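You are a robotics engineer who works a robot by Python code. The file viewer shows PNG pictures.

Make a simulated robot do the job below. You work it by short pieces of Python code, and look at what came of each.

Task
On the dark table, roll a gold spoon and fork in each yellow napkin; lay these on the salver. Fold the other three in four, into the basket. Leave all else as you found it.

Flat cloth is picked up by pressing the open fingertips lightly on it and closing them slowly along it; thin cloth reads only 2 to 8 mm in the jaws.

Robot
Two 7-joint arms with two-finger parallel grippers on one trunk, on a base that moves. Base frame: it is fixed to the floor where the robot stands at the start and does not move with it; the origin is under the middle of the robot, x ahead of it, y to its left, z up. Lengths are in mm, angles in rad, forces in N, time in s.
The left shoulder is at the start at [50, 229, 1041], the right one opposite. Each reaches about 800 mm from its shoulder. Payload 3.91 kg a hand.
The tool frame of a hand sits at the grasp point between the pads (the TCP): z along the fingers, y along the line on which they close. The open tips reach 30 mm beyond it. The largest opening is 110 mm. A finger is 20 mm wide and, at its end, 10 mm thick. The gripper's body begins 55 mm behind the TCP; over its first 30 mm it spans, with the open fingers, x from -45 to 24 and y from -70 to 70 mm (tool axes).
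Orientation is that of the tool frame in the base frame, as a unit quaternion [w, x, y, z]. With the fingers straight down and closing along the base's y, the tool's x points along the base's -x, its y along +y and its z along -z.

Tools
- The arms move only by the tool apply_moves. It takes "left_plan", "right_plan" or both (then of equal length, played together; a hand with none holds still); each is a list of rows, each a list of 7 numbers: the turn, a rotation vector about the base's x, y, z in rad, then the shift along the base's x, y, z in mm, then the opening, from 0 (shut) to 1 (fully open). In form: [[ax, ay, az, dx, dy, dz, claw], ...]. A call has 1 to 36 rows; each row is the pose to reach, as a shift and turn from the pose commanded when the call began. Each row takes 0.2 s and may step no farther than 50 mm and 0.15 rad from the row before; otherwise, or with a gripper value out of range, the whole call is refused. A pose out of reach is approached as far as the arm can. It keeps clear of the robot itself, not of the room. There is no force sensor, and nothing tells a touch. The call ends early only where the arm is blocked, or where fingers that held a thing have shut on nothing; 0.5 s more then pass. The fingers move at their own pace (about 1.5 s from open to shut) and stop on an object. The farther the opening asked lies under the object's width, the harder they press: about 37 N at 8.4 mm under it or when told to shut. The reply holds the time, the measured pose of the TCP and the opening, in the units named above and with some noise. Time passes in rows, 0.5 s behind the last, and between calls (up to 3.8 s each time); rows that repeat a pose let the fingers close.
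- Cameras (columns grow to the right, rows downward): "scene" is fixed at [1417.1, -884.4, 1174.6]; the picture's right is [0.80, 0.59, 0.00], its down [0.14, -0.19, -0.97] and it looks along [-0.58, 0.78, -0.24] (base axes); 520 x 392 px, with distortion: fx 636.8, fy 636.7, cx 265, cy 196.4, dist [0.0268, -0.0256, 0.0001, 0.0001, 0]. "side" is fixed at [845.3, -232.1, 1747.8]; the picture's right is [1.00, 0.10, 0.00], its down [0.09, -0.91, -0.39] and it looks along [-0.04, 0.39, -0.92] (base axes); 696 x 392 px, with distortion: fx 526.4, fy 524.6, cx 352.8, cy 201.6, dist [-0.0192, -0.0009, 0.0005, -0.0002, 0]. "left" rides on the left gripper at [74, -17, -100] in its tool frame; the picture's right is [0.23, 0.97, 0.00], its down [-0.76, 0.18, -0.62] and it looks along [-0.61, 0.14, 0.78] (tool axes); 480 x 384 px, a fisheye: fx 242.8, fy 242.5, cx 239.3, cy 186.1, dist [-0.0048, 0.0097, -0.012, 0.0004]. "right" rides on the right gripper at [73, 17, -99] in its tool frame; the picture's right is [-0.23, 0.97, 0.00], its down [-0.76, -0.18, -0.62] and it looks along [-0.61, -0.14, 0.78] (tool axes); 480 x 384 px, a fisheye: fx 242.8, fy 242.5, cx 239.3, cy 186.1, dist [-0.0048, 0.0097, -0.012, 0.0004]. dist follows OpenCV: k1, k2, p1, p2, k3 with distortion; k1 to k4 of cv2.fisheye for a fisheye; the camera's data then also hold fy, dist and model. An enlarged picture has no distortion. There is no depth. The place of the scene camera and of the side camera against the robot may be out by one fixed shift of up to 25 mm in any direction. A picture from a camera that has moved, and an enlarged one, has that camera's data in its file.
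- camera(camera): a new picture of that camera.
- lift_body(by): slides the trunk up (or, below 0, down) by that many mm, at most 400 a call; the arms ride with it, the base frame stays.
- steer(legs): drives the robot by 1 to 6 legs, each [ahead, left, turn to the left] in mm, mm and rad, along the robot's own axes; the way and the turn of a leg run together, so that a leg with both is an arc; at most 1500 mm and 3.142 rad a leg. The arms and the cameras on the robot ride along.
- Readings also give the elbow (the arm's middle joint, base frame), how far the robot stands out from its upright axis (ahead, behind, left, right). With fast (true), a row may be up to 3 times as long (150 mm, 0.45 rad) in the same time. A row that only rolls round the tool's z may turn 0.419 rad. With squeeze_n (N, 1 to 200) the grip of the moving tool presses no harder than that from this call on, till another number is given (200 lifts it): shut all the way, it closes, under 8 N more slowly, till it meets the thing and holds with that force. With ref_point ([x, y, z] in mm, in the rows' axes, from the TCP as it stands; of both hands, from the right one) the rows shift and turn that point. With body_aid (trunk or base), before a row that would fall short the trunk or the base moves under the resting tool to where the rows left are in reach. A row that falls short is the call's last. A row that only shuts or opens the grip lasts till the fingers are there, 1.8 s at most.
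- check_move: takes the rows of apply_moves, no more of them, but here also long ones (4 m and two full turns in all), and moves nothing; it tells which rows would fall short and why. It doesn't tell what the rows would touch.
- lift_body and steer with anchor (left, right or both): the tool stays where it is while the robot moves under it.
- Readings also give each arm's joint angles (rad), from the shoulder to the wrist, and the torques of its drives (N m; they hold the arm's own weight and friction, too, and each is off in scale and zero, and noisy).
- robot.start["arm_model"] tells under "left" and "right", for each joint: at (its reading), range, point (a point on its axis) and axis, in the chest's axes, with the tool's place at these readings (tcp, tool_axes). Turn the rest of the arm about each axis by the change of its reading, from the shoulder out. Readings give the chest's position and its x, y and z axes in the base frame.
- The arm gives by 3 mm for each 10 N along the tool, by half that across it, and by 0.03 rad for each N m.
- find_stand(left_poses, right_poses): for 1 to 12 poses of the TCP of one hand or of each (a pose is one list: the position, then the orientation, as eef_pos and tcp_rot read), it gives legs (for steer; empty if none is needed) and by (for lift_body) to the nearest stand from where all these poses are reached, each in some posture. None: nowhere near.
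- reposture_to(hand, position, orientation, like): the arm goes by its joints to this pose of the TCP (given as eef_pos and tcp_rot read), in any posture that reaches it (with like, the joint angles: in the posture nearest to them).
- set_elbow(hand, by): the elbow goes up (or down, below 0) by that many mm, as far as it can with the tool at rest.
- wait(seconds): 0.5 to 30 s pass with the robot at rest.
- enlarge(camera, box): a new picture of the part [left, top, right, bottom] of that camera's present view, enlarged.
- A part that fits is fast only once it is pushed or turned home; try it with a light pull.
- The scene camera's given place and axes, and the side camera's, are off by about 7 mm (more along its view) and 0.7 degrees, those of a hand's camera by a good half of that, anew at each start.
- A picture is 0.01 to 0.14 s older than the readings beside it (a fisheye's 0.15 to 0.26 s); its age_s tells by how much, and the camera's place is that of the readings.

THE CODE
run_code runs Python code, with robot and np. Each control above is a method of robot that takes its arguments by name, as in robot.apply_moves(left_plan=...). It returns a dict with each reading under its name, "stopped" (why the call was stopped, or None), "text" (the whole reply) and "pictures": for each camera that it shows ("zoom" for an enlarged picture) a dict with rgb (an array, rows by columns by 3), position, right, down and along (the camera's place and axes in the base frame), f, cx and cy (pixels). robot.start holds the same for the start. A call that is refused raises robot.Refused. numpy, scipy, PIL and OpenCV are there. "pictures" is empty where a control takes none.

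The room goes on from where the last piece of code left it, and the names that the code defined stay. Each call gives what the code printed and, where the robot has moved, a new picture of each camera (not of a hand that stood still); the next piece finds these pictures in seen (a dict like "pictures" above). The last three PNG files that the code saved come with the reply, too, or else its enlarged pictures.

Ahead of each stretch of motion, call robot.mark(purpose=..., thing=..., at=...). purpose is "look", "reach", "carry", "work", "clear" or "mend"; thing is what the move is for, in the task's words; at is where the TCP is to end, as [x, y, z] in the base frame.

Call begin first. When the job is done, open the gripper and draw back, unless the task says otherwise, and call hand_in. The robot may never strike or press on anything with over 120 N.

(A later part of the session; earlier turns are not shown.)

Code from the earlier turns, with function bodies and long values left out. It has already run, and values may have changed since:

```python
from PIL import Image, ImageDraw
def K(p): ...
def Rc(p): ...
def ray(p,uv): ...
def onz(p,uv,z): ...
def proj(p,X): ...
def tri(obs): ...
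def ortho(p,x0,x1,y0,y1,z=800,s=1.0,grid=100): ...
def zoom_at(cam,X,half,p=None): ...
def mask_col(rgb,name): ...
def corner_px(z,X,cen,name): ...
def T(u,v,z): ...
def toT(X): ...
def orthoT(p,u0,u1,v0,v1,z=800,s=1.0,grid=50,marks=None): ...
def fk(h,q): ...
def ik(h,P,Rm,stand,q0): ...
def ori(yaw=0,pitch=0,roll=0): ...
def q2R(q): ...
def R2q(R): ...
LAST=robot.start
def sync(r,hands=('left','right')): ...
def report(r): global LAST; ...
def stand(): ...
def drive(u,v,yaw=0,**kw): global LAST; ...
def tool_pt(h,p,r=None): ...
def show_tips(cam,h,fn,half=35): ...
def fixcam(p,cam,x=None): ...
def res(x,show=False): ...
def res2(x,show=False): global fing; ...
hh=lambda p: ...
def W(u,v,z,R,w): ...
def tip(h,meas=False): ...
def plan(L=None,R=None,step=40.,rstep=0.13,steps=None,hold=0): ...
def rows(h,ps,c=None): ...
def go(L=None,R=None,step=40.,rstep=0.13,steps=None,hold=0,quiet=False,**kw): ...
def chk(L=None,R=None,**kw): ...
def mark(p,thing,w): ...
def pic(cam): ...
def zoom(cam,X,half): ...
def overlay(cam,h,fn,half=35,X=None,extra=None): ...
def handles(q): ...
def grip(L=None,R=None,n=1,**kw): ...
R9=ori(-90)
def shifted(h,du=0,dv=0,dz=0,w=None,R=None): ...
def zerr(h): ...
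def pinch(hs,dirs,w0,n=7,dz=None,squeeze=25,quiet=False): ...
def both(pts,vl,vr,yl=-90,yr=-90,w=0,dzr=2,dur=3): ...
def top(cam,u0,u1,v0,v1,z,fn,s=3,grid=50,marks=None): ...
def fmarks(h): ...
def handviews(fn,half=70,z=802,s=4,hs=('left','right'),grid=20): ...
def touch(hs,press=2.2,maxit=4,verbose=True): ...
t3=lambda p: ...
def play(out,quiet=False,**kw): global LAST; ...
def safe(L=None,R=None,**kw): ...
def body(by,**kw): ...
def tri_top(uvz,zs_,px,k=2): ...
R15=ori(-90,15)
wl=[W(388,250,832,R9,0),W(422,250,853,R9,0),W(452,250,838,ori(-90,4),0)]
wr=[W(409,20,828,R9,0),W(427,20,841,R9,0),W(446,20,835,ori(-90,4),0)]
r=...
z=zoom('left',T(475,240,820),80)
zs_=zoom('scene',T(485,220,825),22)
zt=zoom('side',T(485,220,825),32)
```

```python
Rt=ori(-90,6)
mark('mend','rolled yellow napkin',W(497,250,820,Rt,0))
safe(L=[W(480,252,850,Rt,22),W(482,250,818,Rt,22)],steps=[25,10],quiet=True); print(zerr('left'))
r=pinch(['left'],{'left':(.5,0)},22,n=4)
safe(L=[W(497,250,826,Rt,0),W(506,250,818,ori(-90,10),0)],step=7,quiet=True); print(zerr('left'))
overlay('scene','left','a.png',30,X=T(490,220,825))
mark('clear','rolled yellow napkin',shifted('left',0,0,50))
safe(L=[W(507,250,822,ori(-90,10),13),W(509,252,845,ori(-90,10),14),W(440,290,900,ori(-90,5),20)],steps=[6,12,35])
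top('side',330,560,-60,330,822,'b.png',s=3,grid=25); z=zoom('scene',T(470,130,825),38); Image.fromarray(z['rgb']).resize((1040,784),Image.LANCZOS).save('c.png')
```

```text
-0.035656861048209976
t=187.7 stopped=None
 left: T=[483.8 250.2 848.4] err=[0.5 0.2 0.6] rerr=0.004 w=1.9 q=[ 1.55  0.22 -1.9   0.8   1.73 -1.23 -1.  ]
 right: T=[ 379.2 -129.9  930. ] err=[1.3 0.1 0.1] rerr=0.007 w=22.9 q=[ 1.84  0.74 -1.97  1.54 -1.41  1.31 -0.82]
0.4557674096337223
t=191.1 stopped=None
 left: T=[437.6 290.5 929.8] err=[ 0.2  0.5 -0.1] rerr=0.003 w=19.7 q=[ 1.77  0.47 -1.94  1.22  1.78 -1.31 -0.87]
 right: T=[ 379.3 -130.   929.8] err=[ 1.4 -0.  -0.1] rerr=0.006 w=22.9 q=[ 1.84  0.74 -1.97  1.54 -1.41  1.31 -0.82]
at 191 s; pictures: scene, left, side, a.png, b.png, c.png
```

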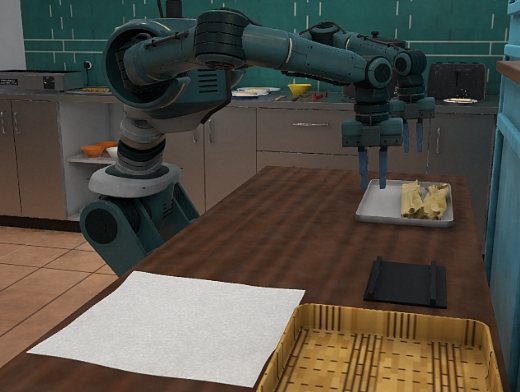

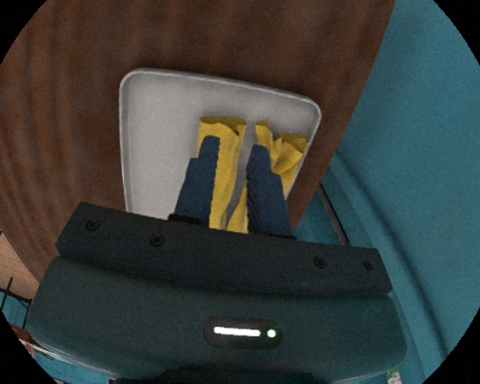

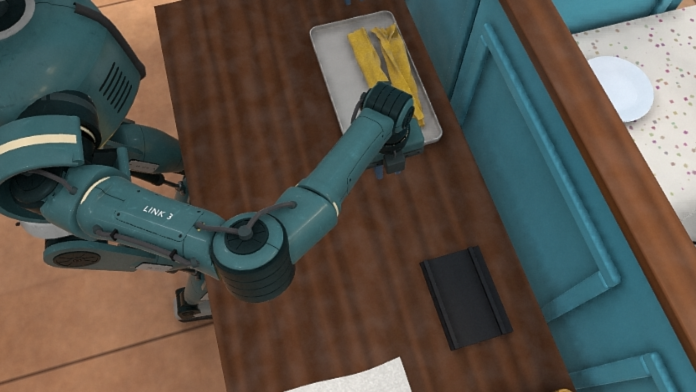

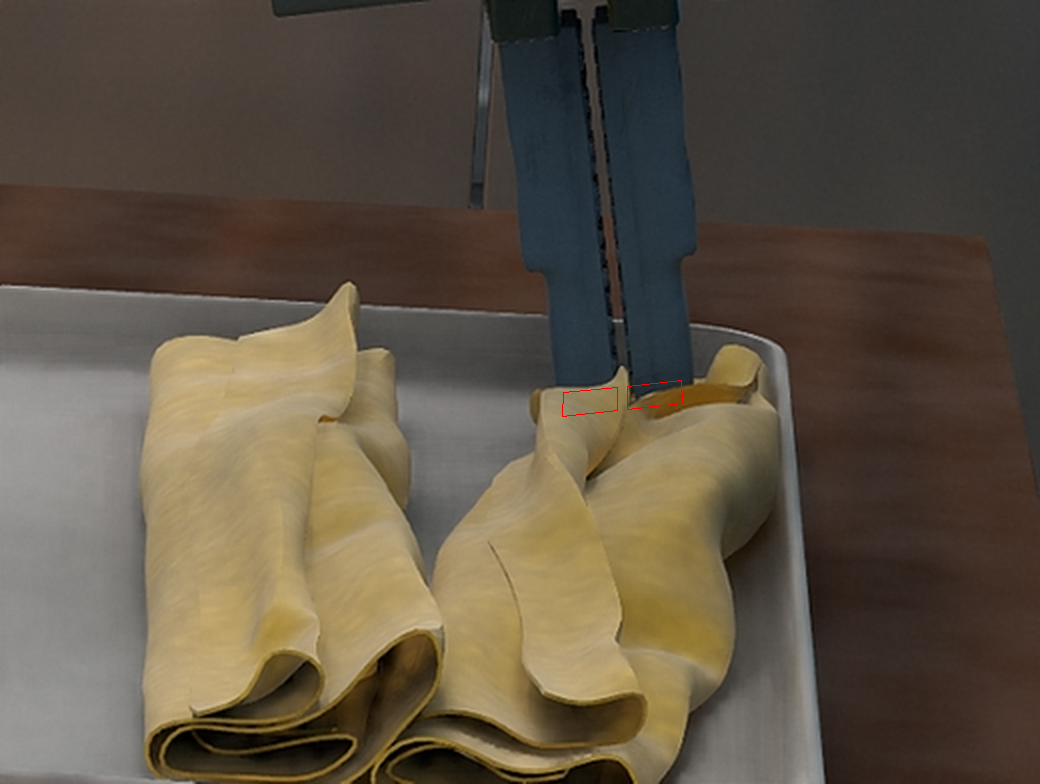

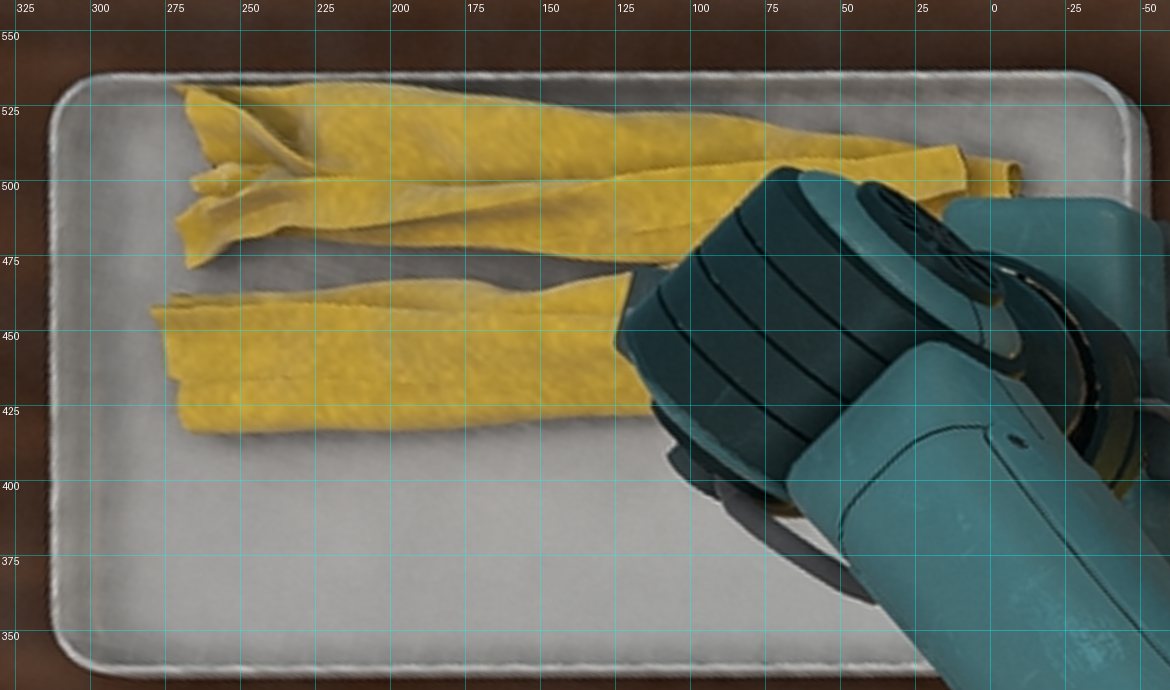

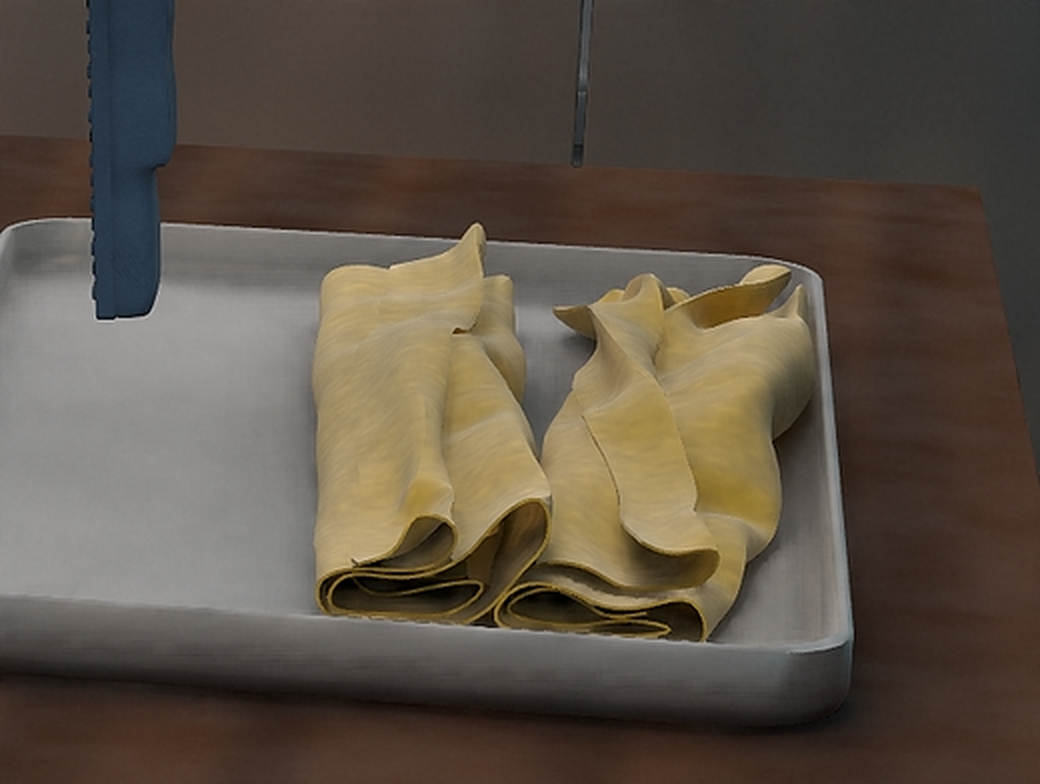

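```python
mark('reach','white napkin',W(162,-718,815,R9,30))
safe(L=[W(270,275,945,R9,30)],R=[W(270,-60,945,R9,30)],step=40,quiet=True)
r=drive(-160,-600)
top('side',330,560,-60,330,822,'b.png',s=3,grid=25)
```

```text
t=199.2 stopped=None
 left: T=[ 260.3 -435.2  974.6] err=[0. 0. 0.] rerr=0.000 w=30.7 q=[ 1.98  0.74 -1.93  1.94  1.83 -1.4  -0.46]
 right: T=[ 261.2 -771.2  975.3] err=[0. 0. 0.] rerr=0.000 w=29.0 q=[ 1.97  0.76 -1.92  1.94 -1.32  1.41 -0.46]
stand (array([-160.48, -600.88]), np.float64(0.3234977604945966))
at 199 s; pictures: scene, right, left, side, b.png
```

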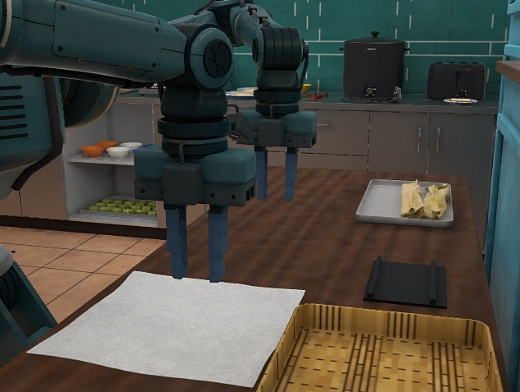

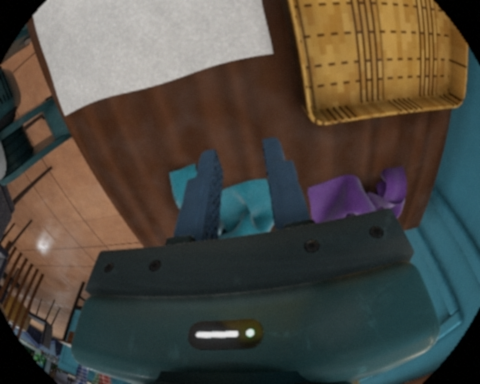

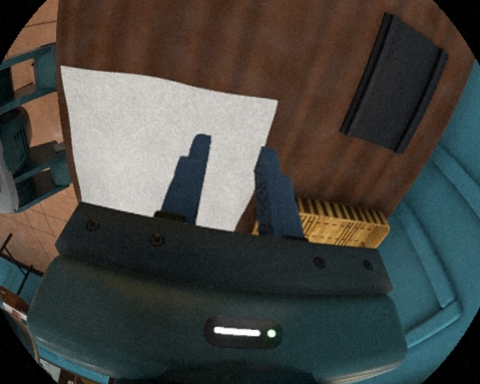

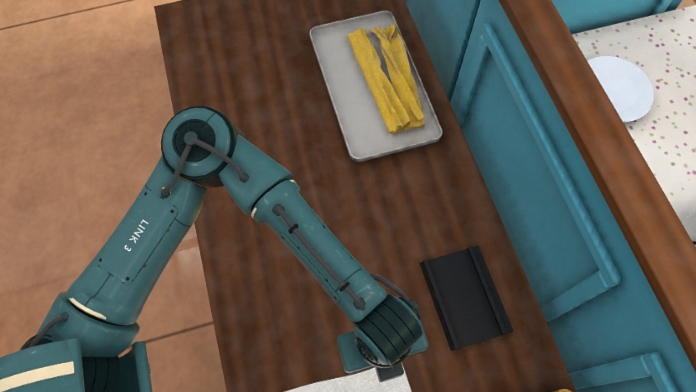

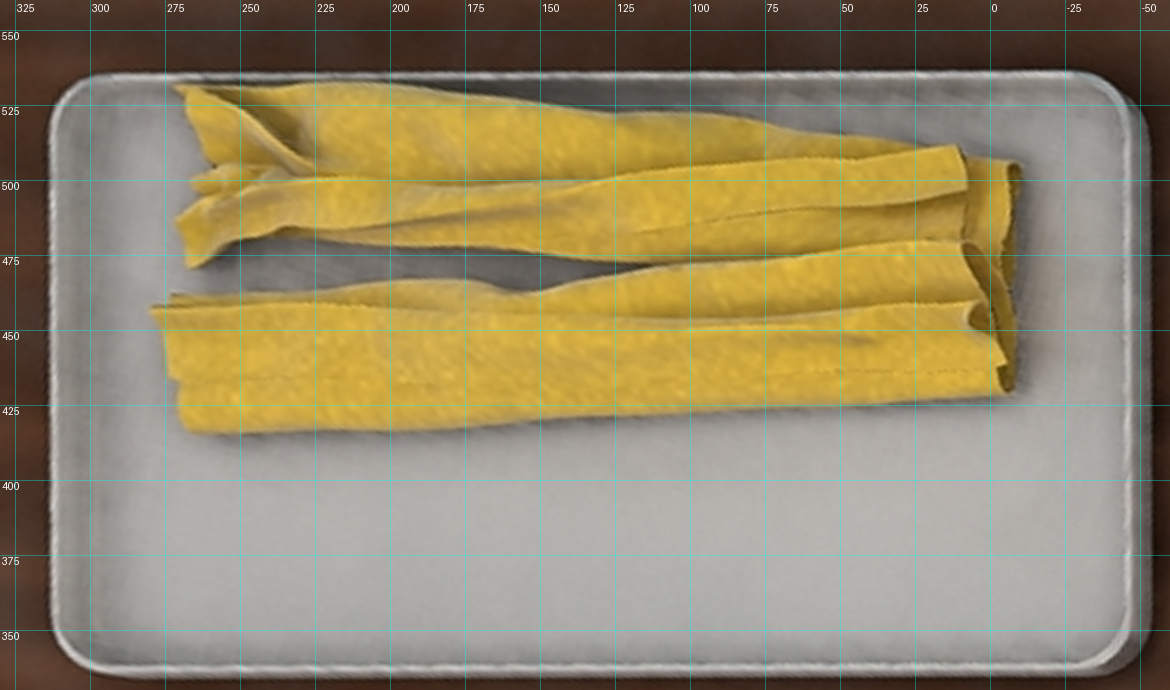

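```python
pr=pic('right'); pl=pic('left'); ps=pic('scene')
a=orthoT(pr,-20,620,-1120,-400,z=802,s=1.3); b=orthoT(pl,-20,620,-800,-400,z=802,s=1.3)
Image.fromarray(np.hstack([np.array(b),np.array(a)])).save('a.png')
Image.fromarray(pr['rgb']).resize((1440,1152),Image.LANCZOS).save('b.png')
z=zoom('scene',T(450,-650,830),130); Image.fromarray(z['rgb']).resize((1040,784),Image.LANCZOS).save('c.png'); zbs=z
```

```text
at 199 s; pictures: a.png, b.png, c.png
```

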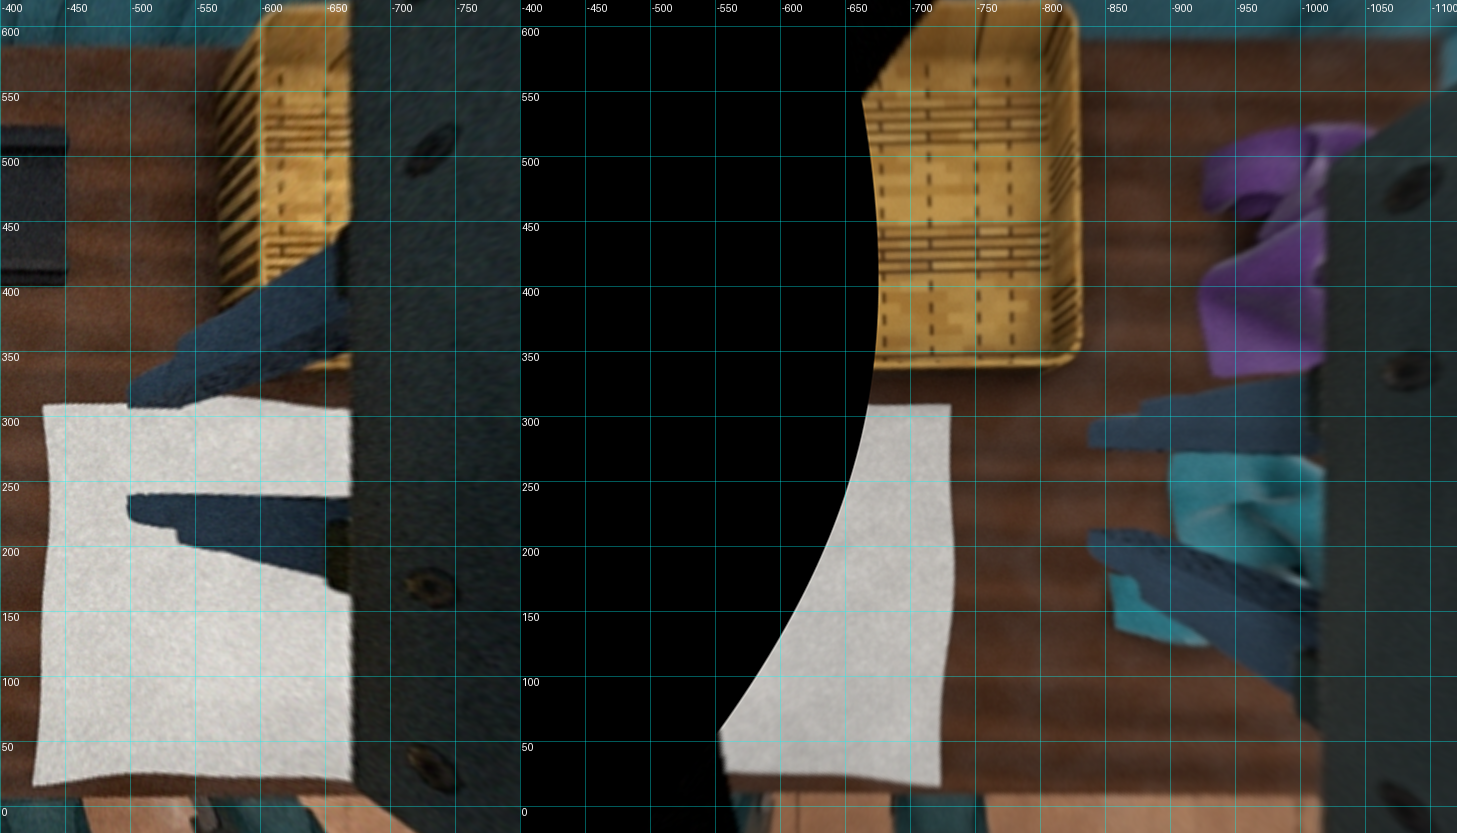

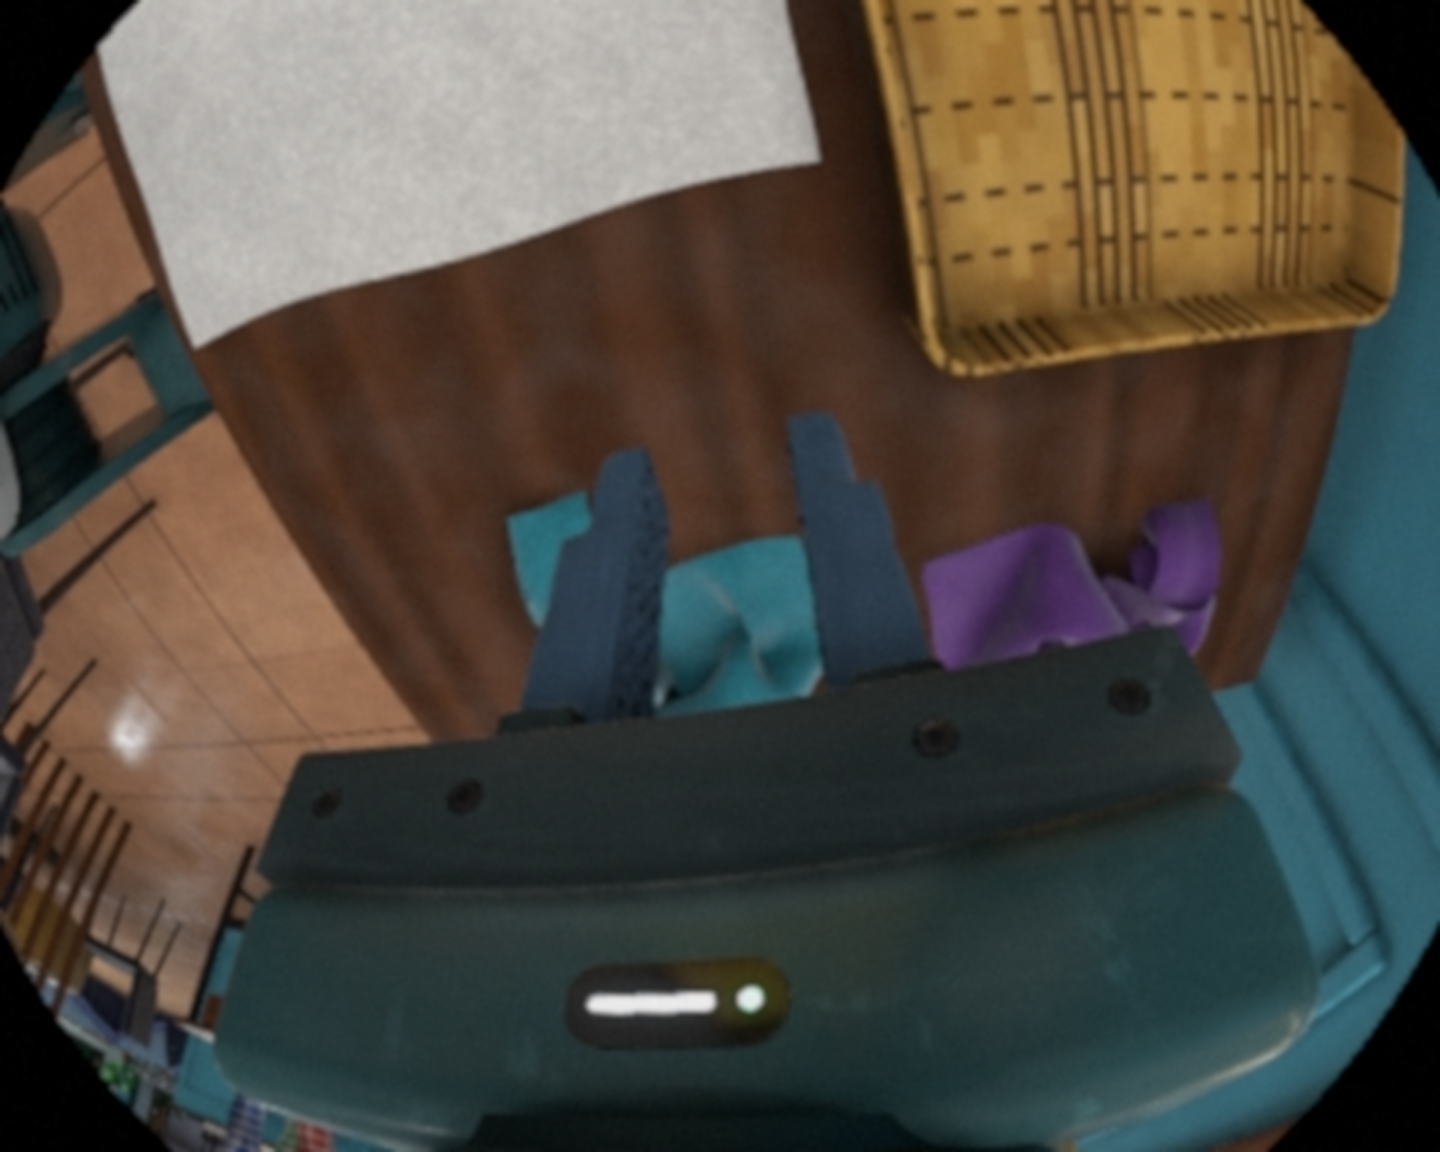

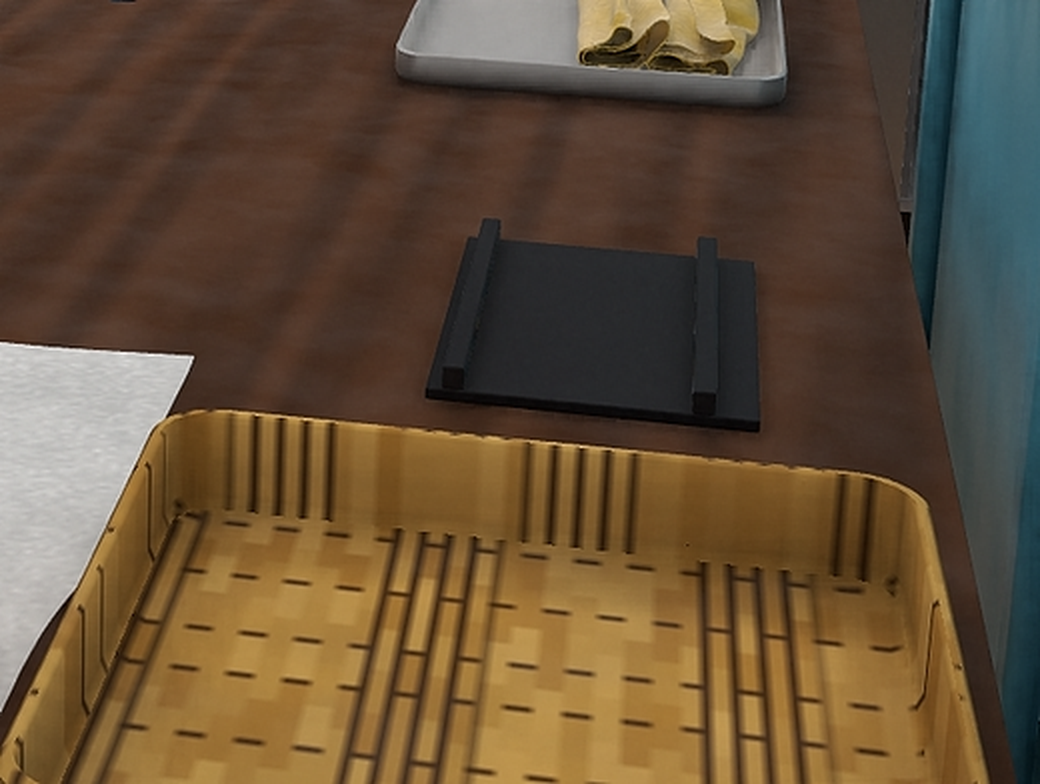

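```python
wl=[W(175,-445,860,R9,30),W(163,-448,816,R9,30)]
wr=[W(178,-726,862,R9,30),W(163,-719,817,R9,30)]
mark('reach','white napkin',wr[-1])
r=safe(L=wl,R=wr,steps=[38,20])
a=orthoT(pic('left'),-20,340,-520,-380,z=803,s=2.5,grid=20,marks=fmarks('left')); b=orthoT(pic('right'),-20,340,-780,-600,z=803,s=2.5,grid=20,marks=fmarks('right'))
Image.fromarray(np.hstack([np.array(a),np.array(b)])).save('a.png')
```

```text
t=200.8 stopped=None
 left: T=[ 162.6 -448.8  845.5] err=[-0.4 -0.8 -0.5] rerr=0.004 w=30.7 q=[ 1.77  0.74 -2.12  2.26  1.42 -1.16 -0.06]
 right: T=[ 163.1 -718.9  847. ] err=[0.1 0.1 0. ] rerr=0.004 w=29.0 q=[ 1.75  0.61 -2.08  2.22 -1.7   1.17  0.03]
at 201 s; pictures: scene, right, left, side, a.png
```

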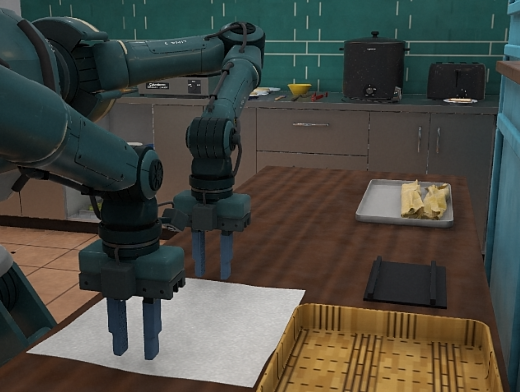

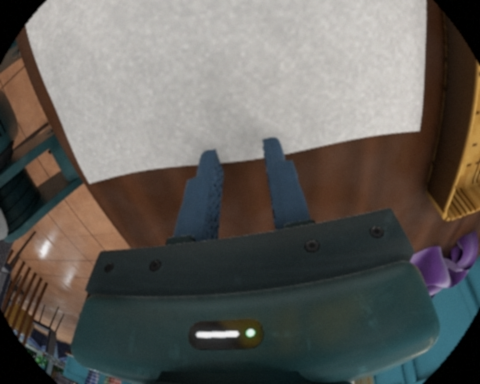

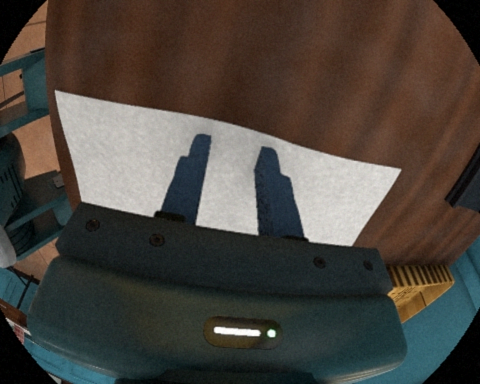

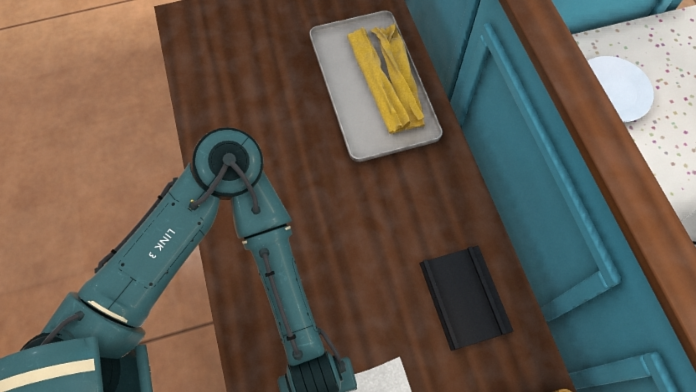

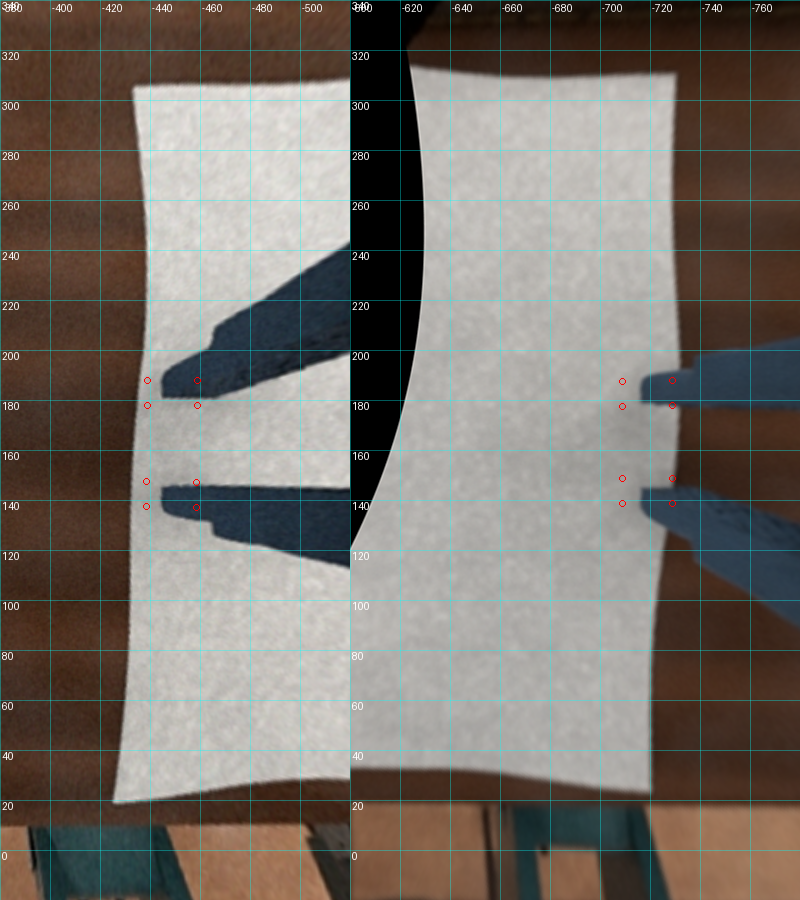

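```python
go(L=[W(163.5,-448,800,R9,30)],R=[W(167.5,-717,800,R9,30)],step=8,quiet=True)
touch(['left','right'])
mark('work','white napkin',W(130,-717,950,R9,0))
r=pinch(['left','right'],{'left':(0,0),'right':(0,0)},30,n=6)
assert min(r['left_grip_width'],r['right_grip_width'])>1.5
r=safe(L=[W(163,-448,850,R9,0),W(150,-448,915,R9,0),W(132,-448,952,R9,0)],R=[W(167,-718,851,R9,0),W(154,-718,916,R9,0),W(136,-718,953,R9,0)],steps=[16,24,22])
overlay('scene','right','a.png',110,X=T(140,-600,880))
```

```text
zerr {'left': 2.5, 'right': 2.7} {'left': 802.5, 'right': 802.7}
t=205.3 stopped=None
 left: T=[ 163.9 -448.8  832.5] err=[ 0.4 -0.8  2.5] rerr=0.011 w=1.4 q=[ 1.74  0.73 -2.13  2.25  1.37 -1.14 -0.04]
 right: T=[ 168.  -716.2  832.5] err=[0.5 0.8 2.5] rerr=0.006 w=0.0 q=[ 1.71  0.59 -2.09  2.18 -1.73  1.15  0.03]
Traceback (most recent call last):
  File "code71", line 6, in <module>
    assert min(r['left_grip_width'],r['right_grip_width'])>1.5
           ^^^^^^^^^^^^^^^^^^^^^^^^^^^^^^^^^^^^^^^^^^^^^^^^^^^
AssertionError
at 205 s; pictures: scene, right, left, side
```

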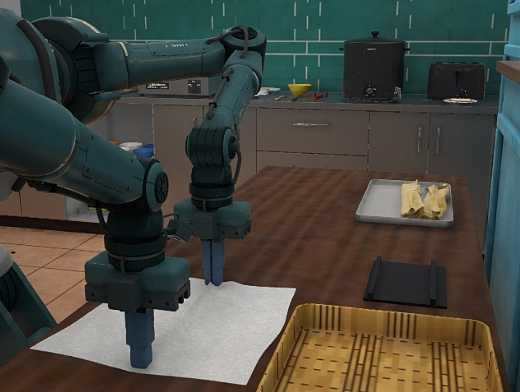

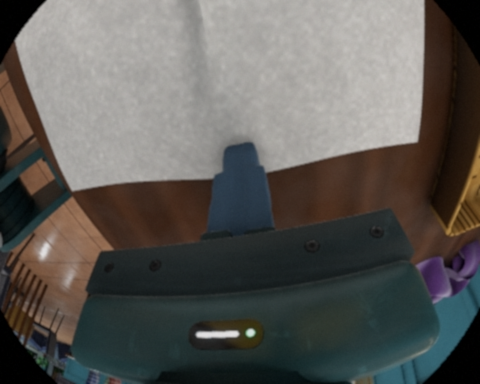

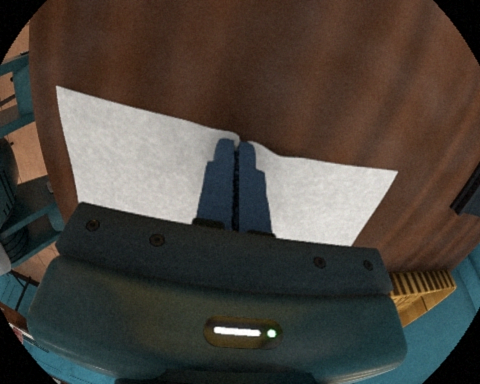

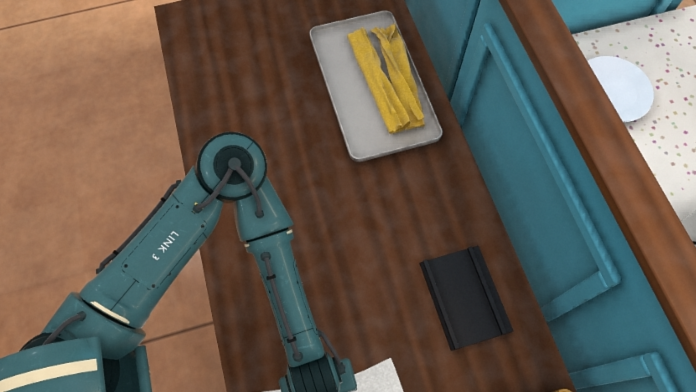

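```python
overlay('scene','right','a.png',60); overlay('scene','left','b.png',40)
a=orthoT(pic('left'),-20,340,-520,-380,z=803,s=2.5,grid=20,marks=fmarks('left')); b=orthoT(pic('right'),-20,340,-780,-600,z=803,s=2.5,grid=20,marks=fmarks('right'))
Image.fromarray(np.hstack([np.array(a),np.array(b)])).save('c.png')
print(q2R(LAST['right_tcp_rot']).apply([0,1,0]),q2R(LAST['left_tcp_rot']).apply([0,1,0]))
```

```text
[0.93 0.37 0.  ] [0.93 0.37 0.01]
at 205 s; pictures: a.png, b.png, c.png
```

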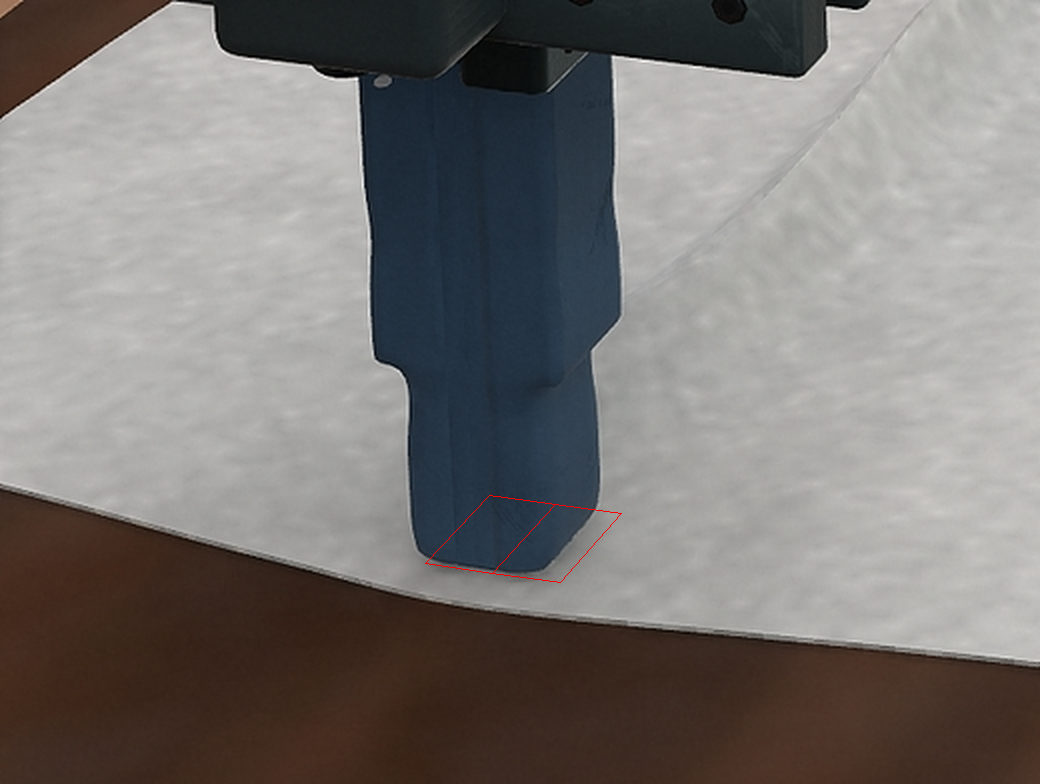

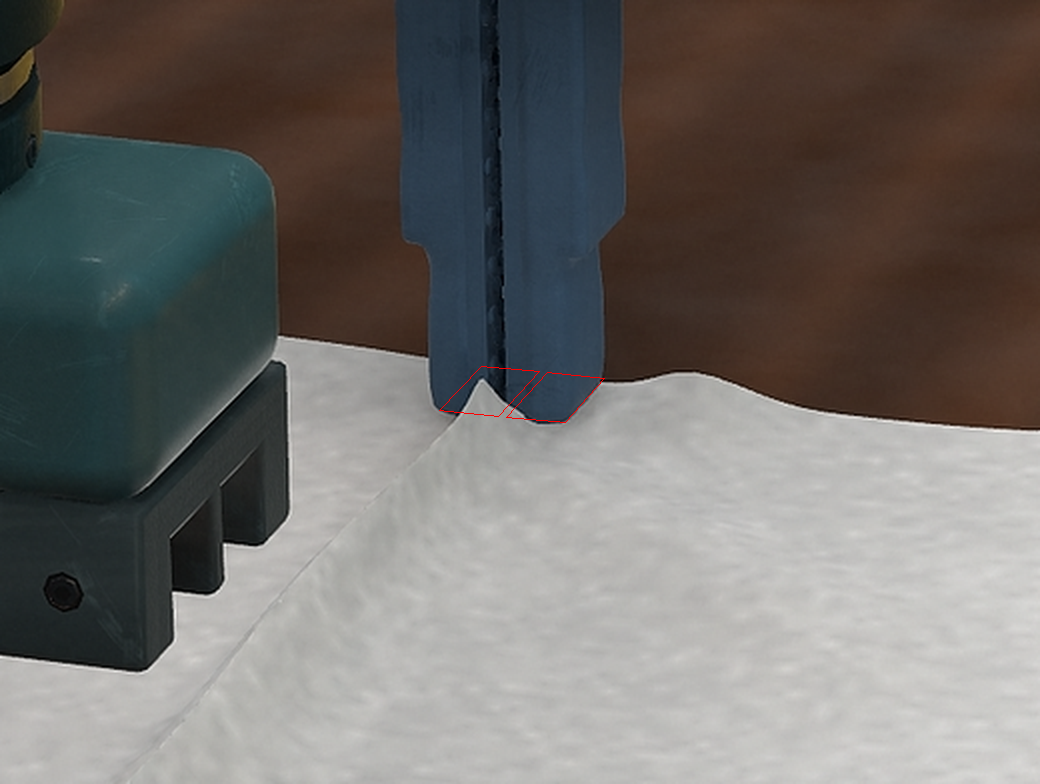

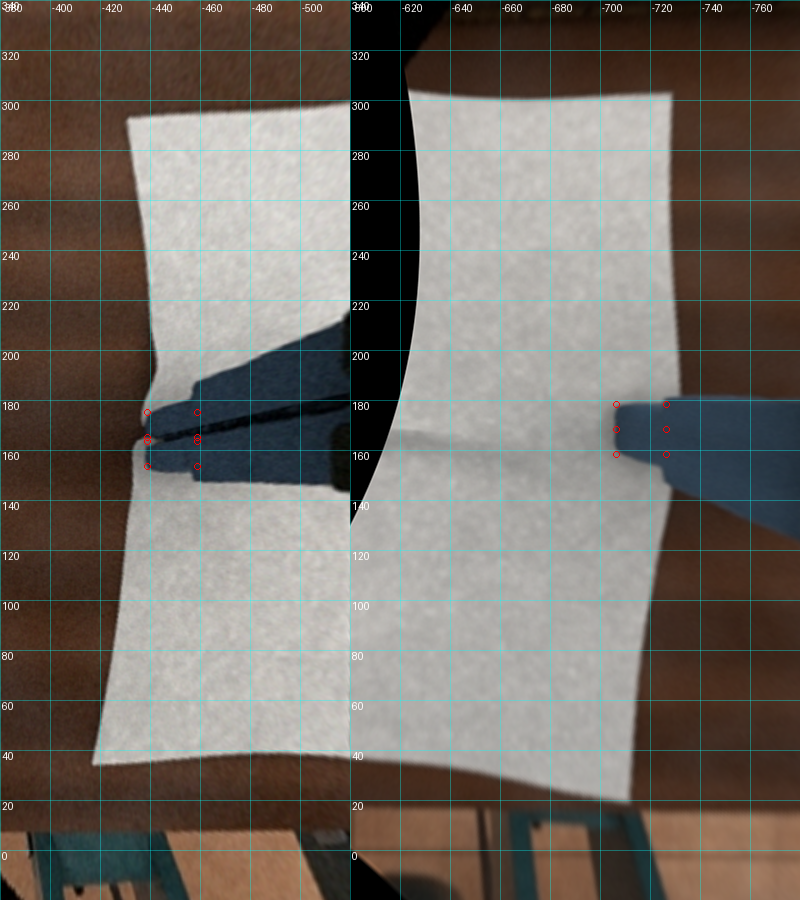

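```python
mark('mend','white napkin',W(161,-716,800,R9,54))
go(L=[W(164,-448,811,R9,20),W(164,-449,812,R9,54)],R=[W(164,-716,811,R9,20),W(162,-714,812,R9,54)],steps=[10,14],quiet=True)
a=orthoT(pic('left'),-20,340,-520,-380,z=803,s=2.5,grid=20,marks=fmarks('left')); b=orthoT(pic('right'),-20,340,-780,-600,z=803,s=2.5,grid=20,marks=fmarks('right'))
Image.fromarray(np.hstack([np.array(a),np.array(b)])).save('c.png')
```

```text
at 207 s; pictures: scene, right, left, side, c.png
```

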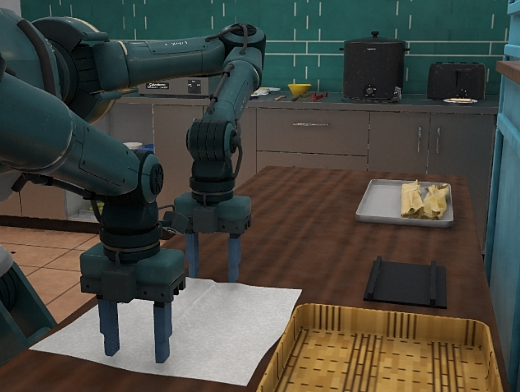

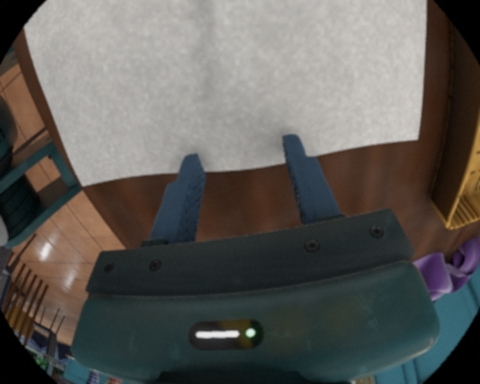

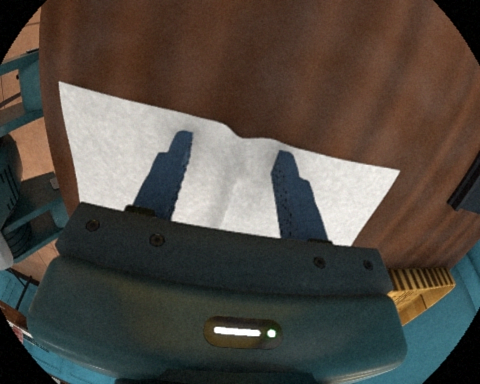

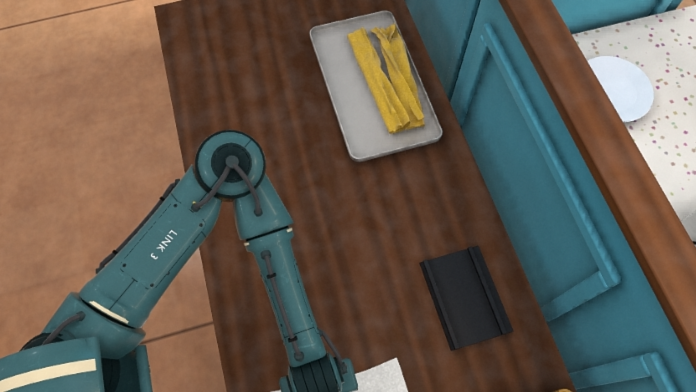

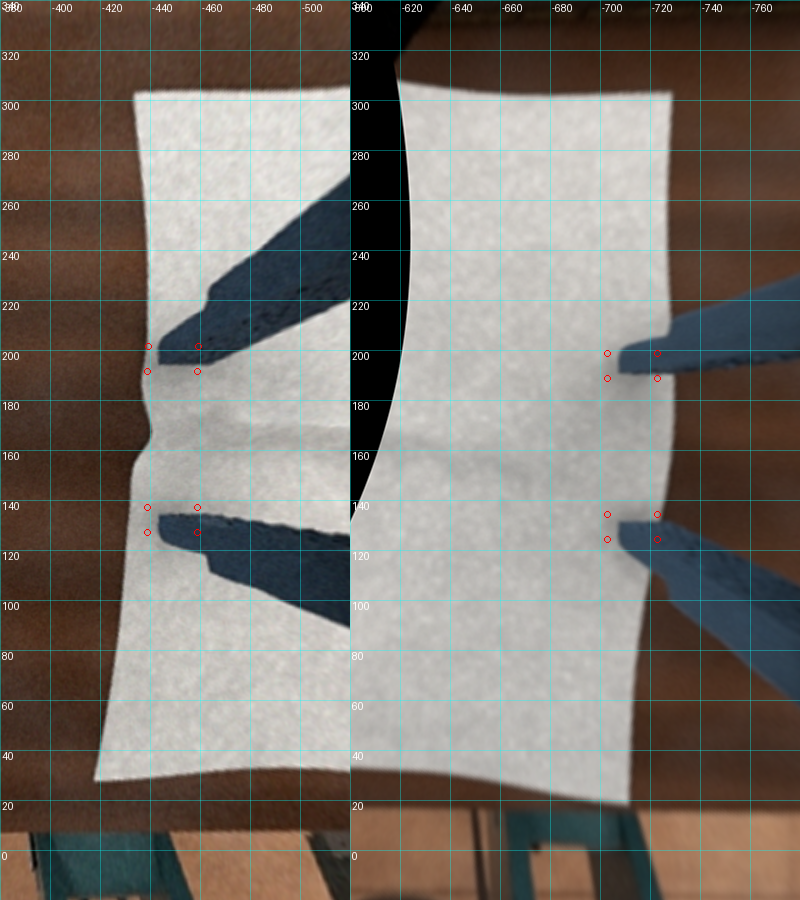

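```python
go(L=[W(165.5,-449,799.3,R9,54)],R=[W(161,-711,799.5,R9,54)],step=8,quiet=True)
touch(['left','right'],press=3)
mark('work','white napkin',W(130,-717,950,R9,0))
r=pinch(['left','right'],{'left':(0,0),'right':(0,0)},54,n=10)
a=orthoT(pic('left'),-20,340,-520,-380,z=803,s=2.5,grid=20,marks=fmarks('left')); b=orthoT(pic('right'),-20,340,-780,-600,z=803,s=2.5,grid=20,marks=fmarks('right'))
Image.fromarray(np.hstack([np.array(a),np.array(b)])).save('c.png'); overlay('scene','right','a.png',90,X=T(160,-620,820))
```

```text
zerr {'left': 3.4, 'right': 3.1} {'left': 802.7, 'right': 802.6}
t=213.2 stopped=None
 left: T=[ 166.1 -449.8  832.7] err=[ 0.6 -0.8  3.4] rerr=0.004 w=2.2 q=[ 1.73  0.72 -2.12  2.23  1.37 -1.15 -0.05]
 right: T=[ 161.7 -709.6  832.4] err=[0.7 1.4 2.9] rerr=0.005 w=2.1 q=[ 1.71  0.57 -2.09  2.2  -1.75  1.14  0.06]
at 213 s; pictures: scene, right, left, side, c.png, a.png
```

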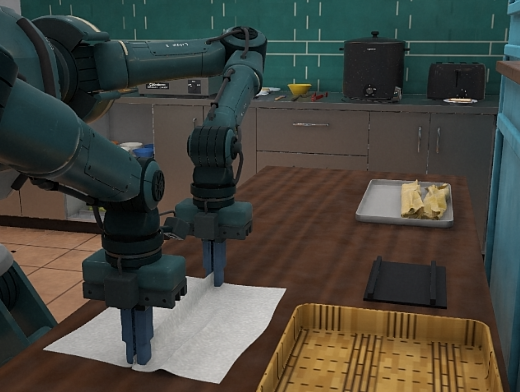

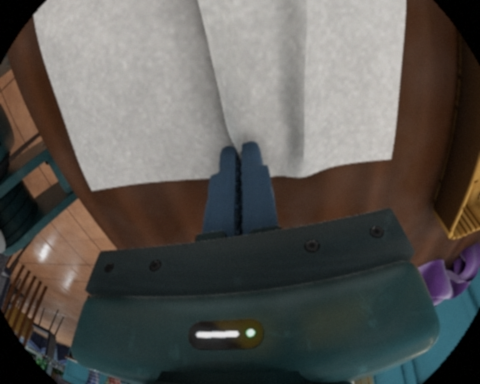

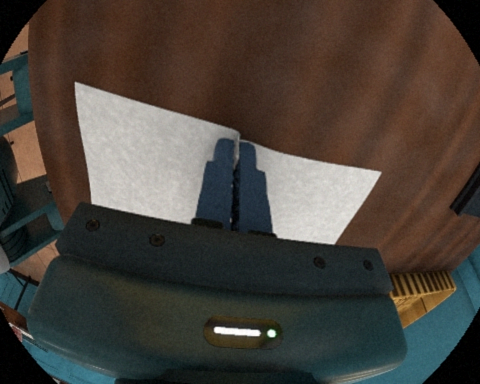

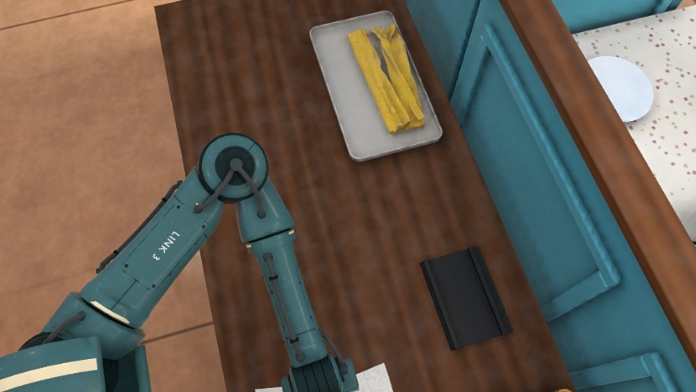

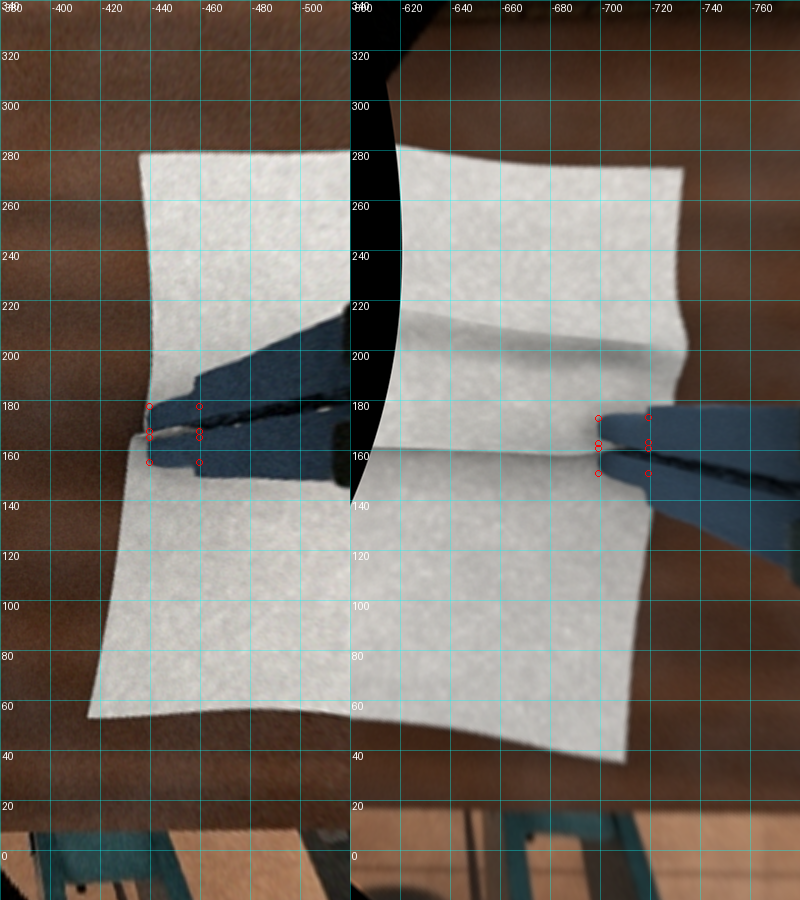

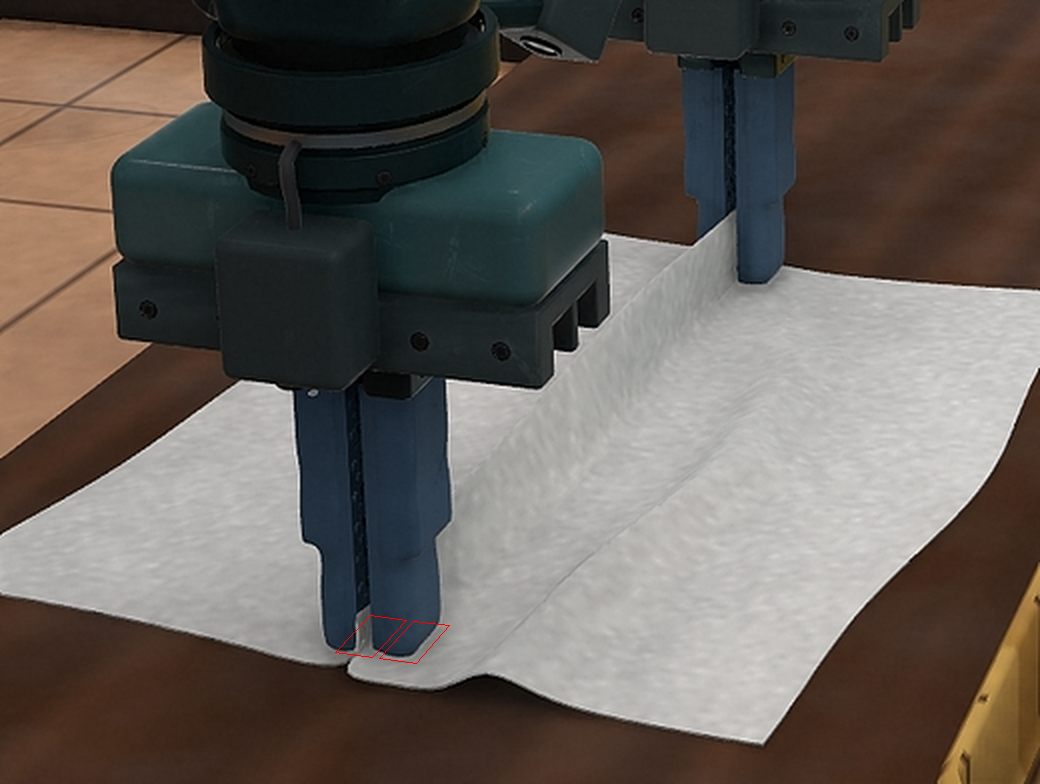

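```python
r=safe(L=[W(165,-449,845,R9,0),W(155,-449,900,R9,0),W(138,-449,930,R9,0)],R=[W(162,-711,850,R9,0),W(155,-711,910,R9,0),W(138,-711,942,R9,0)],steps=[16,24,22])
overlay('scene','right','a.png',110,X=T(140,-600,880))
```

```text
t=215.3 stopped=None
 left: T=[ 138.3 -449.4  960.3] err=[ 0.3 -0.4  0.3] rerr=0.005 w=2.2 q=[ 2.02  0.82 -1.92  2.39  1.77 -1.35 -0.08]
 right: T=[ 138.1 -711.3  971.4] err=[ 0.1 -0.3 -0.6] rerr=0.003 w=2.1 q=[ 2.    0.66 -1.84  2.33 -1.32  1.34  0.03]
at 215 s; pictures: scene, right, left, side, a.png
```

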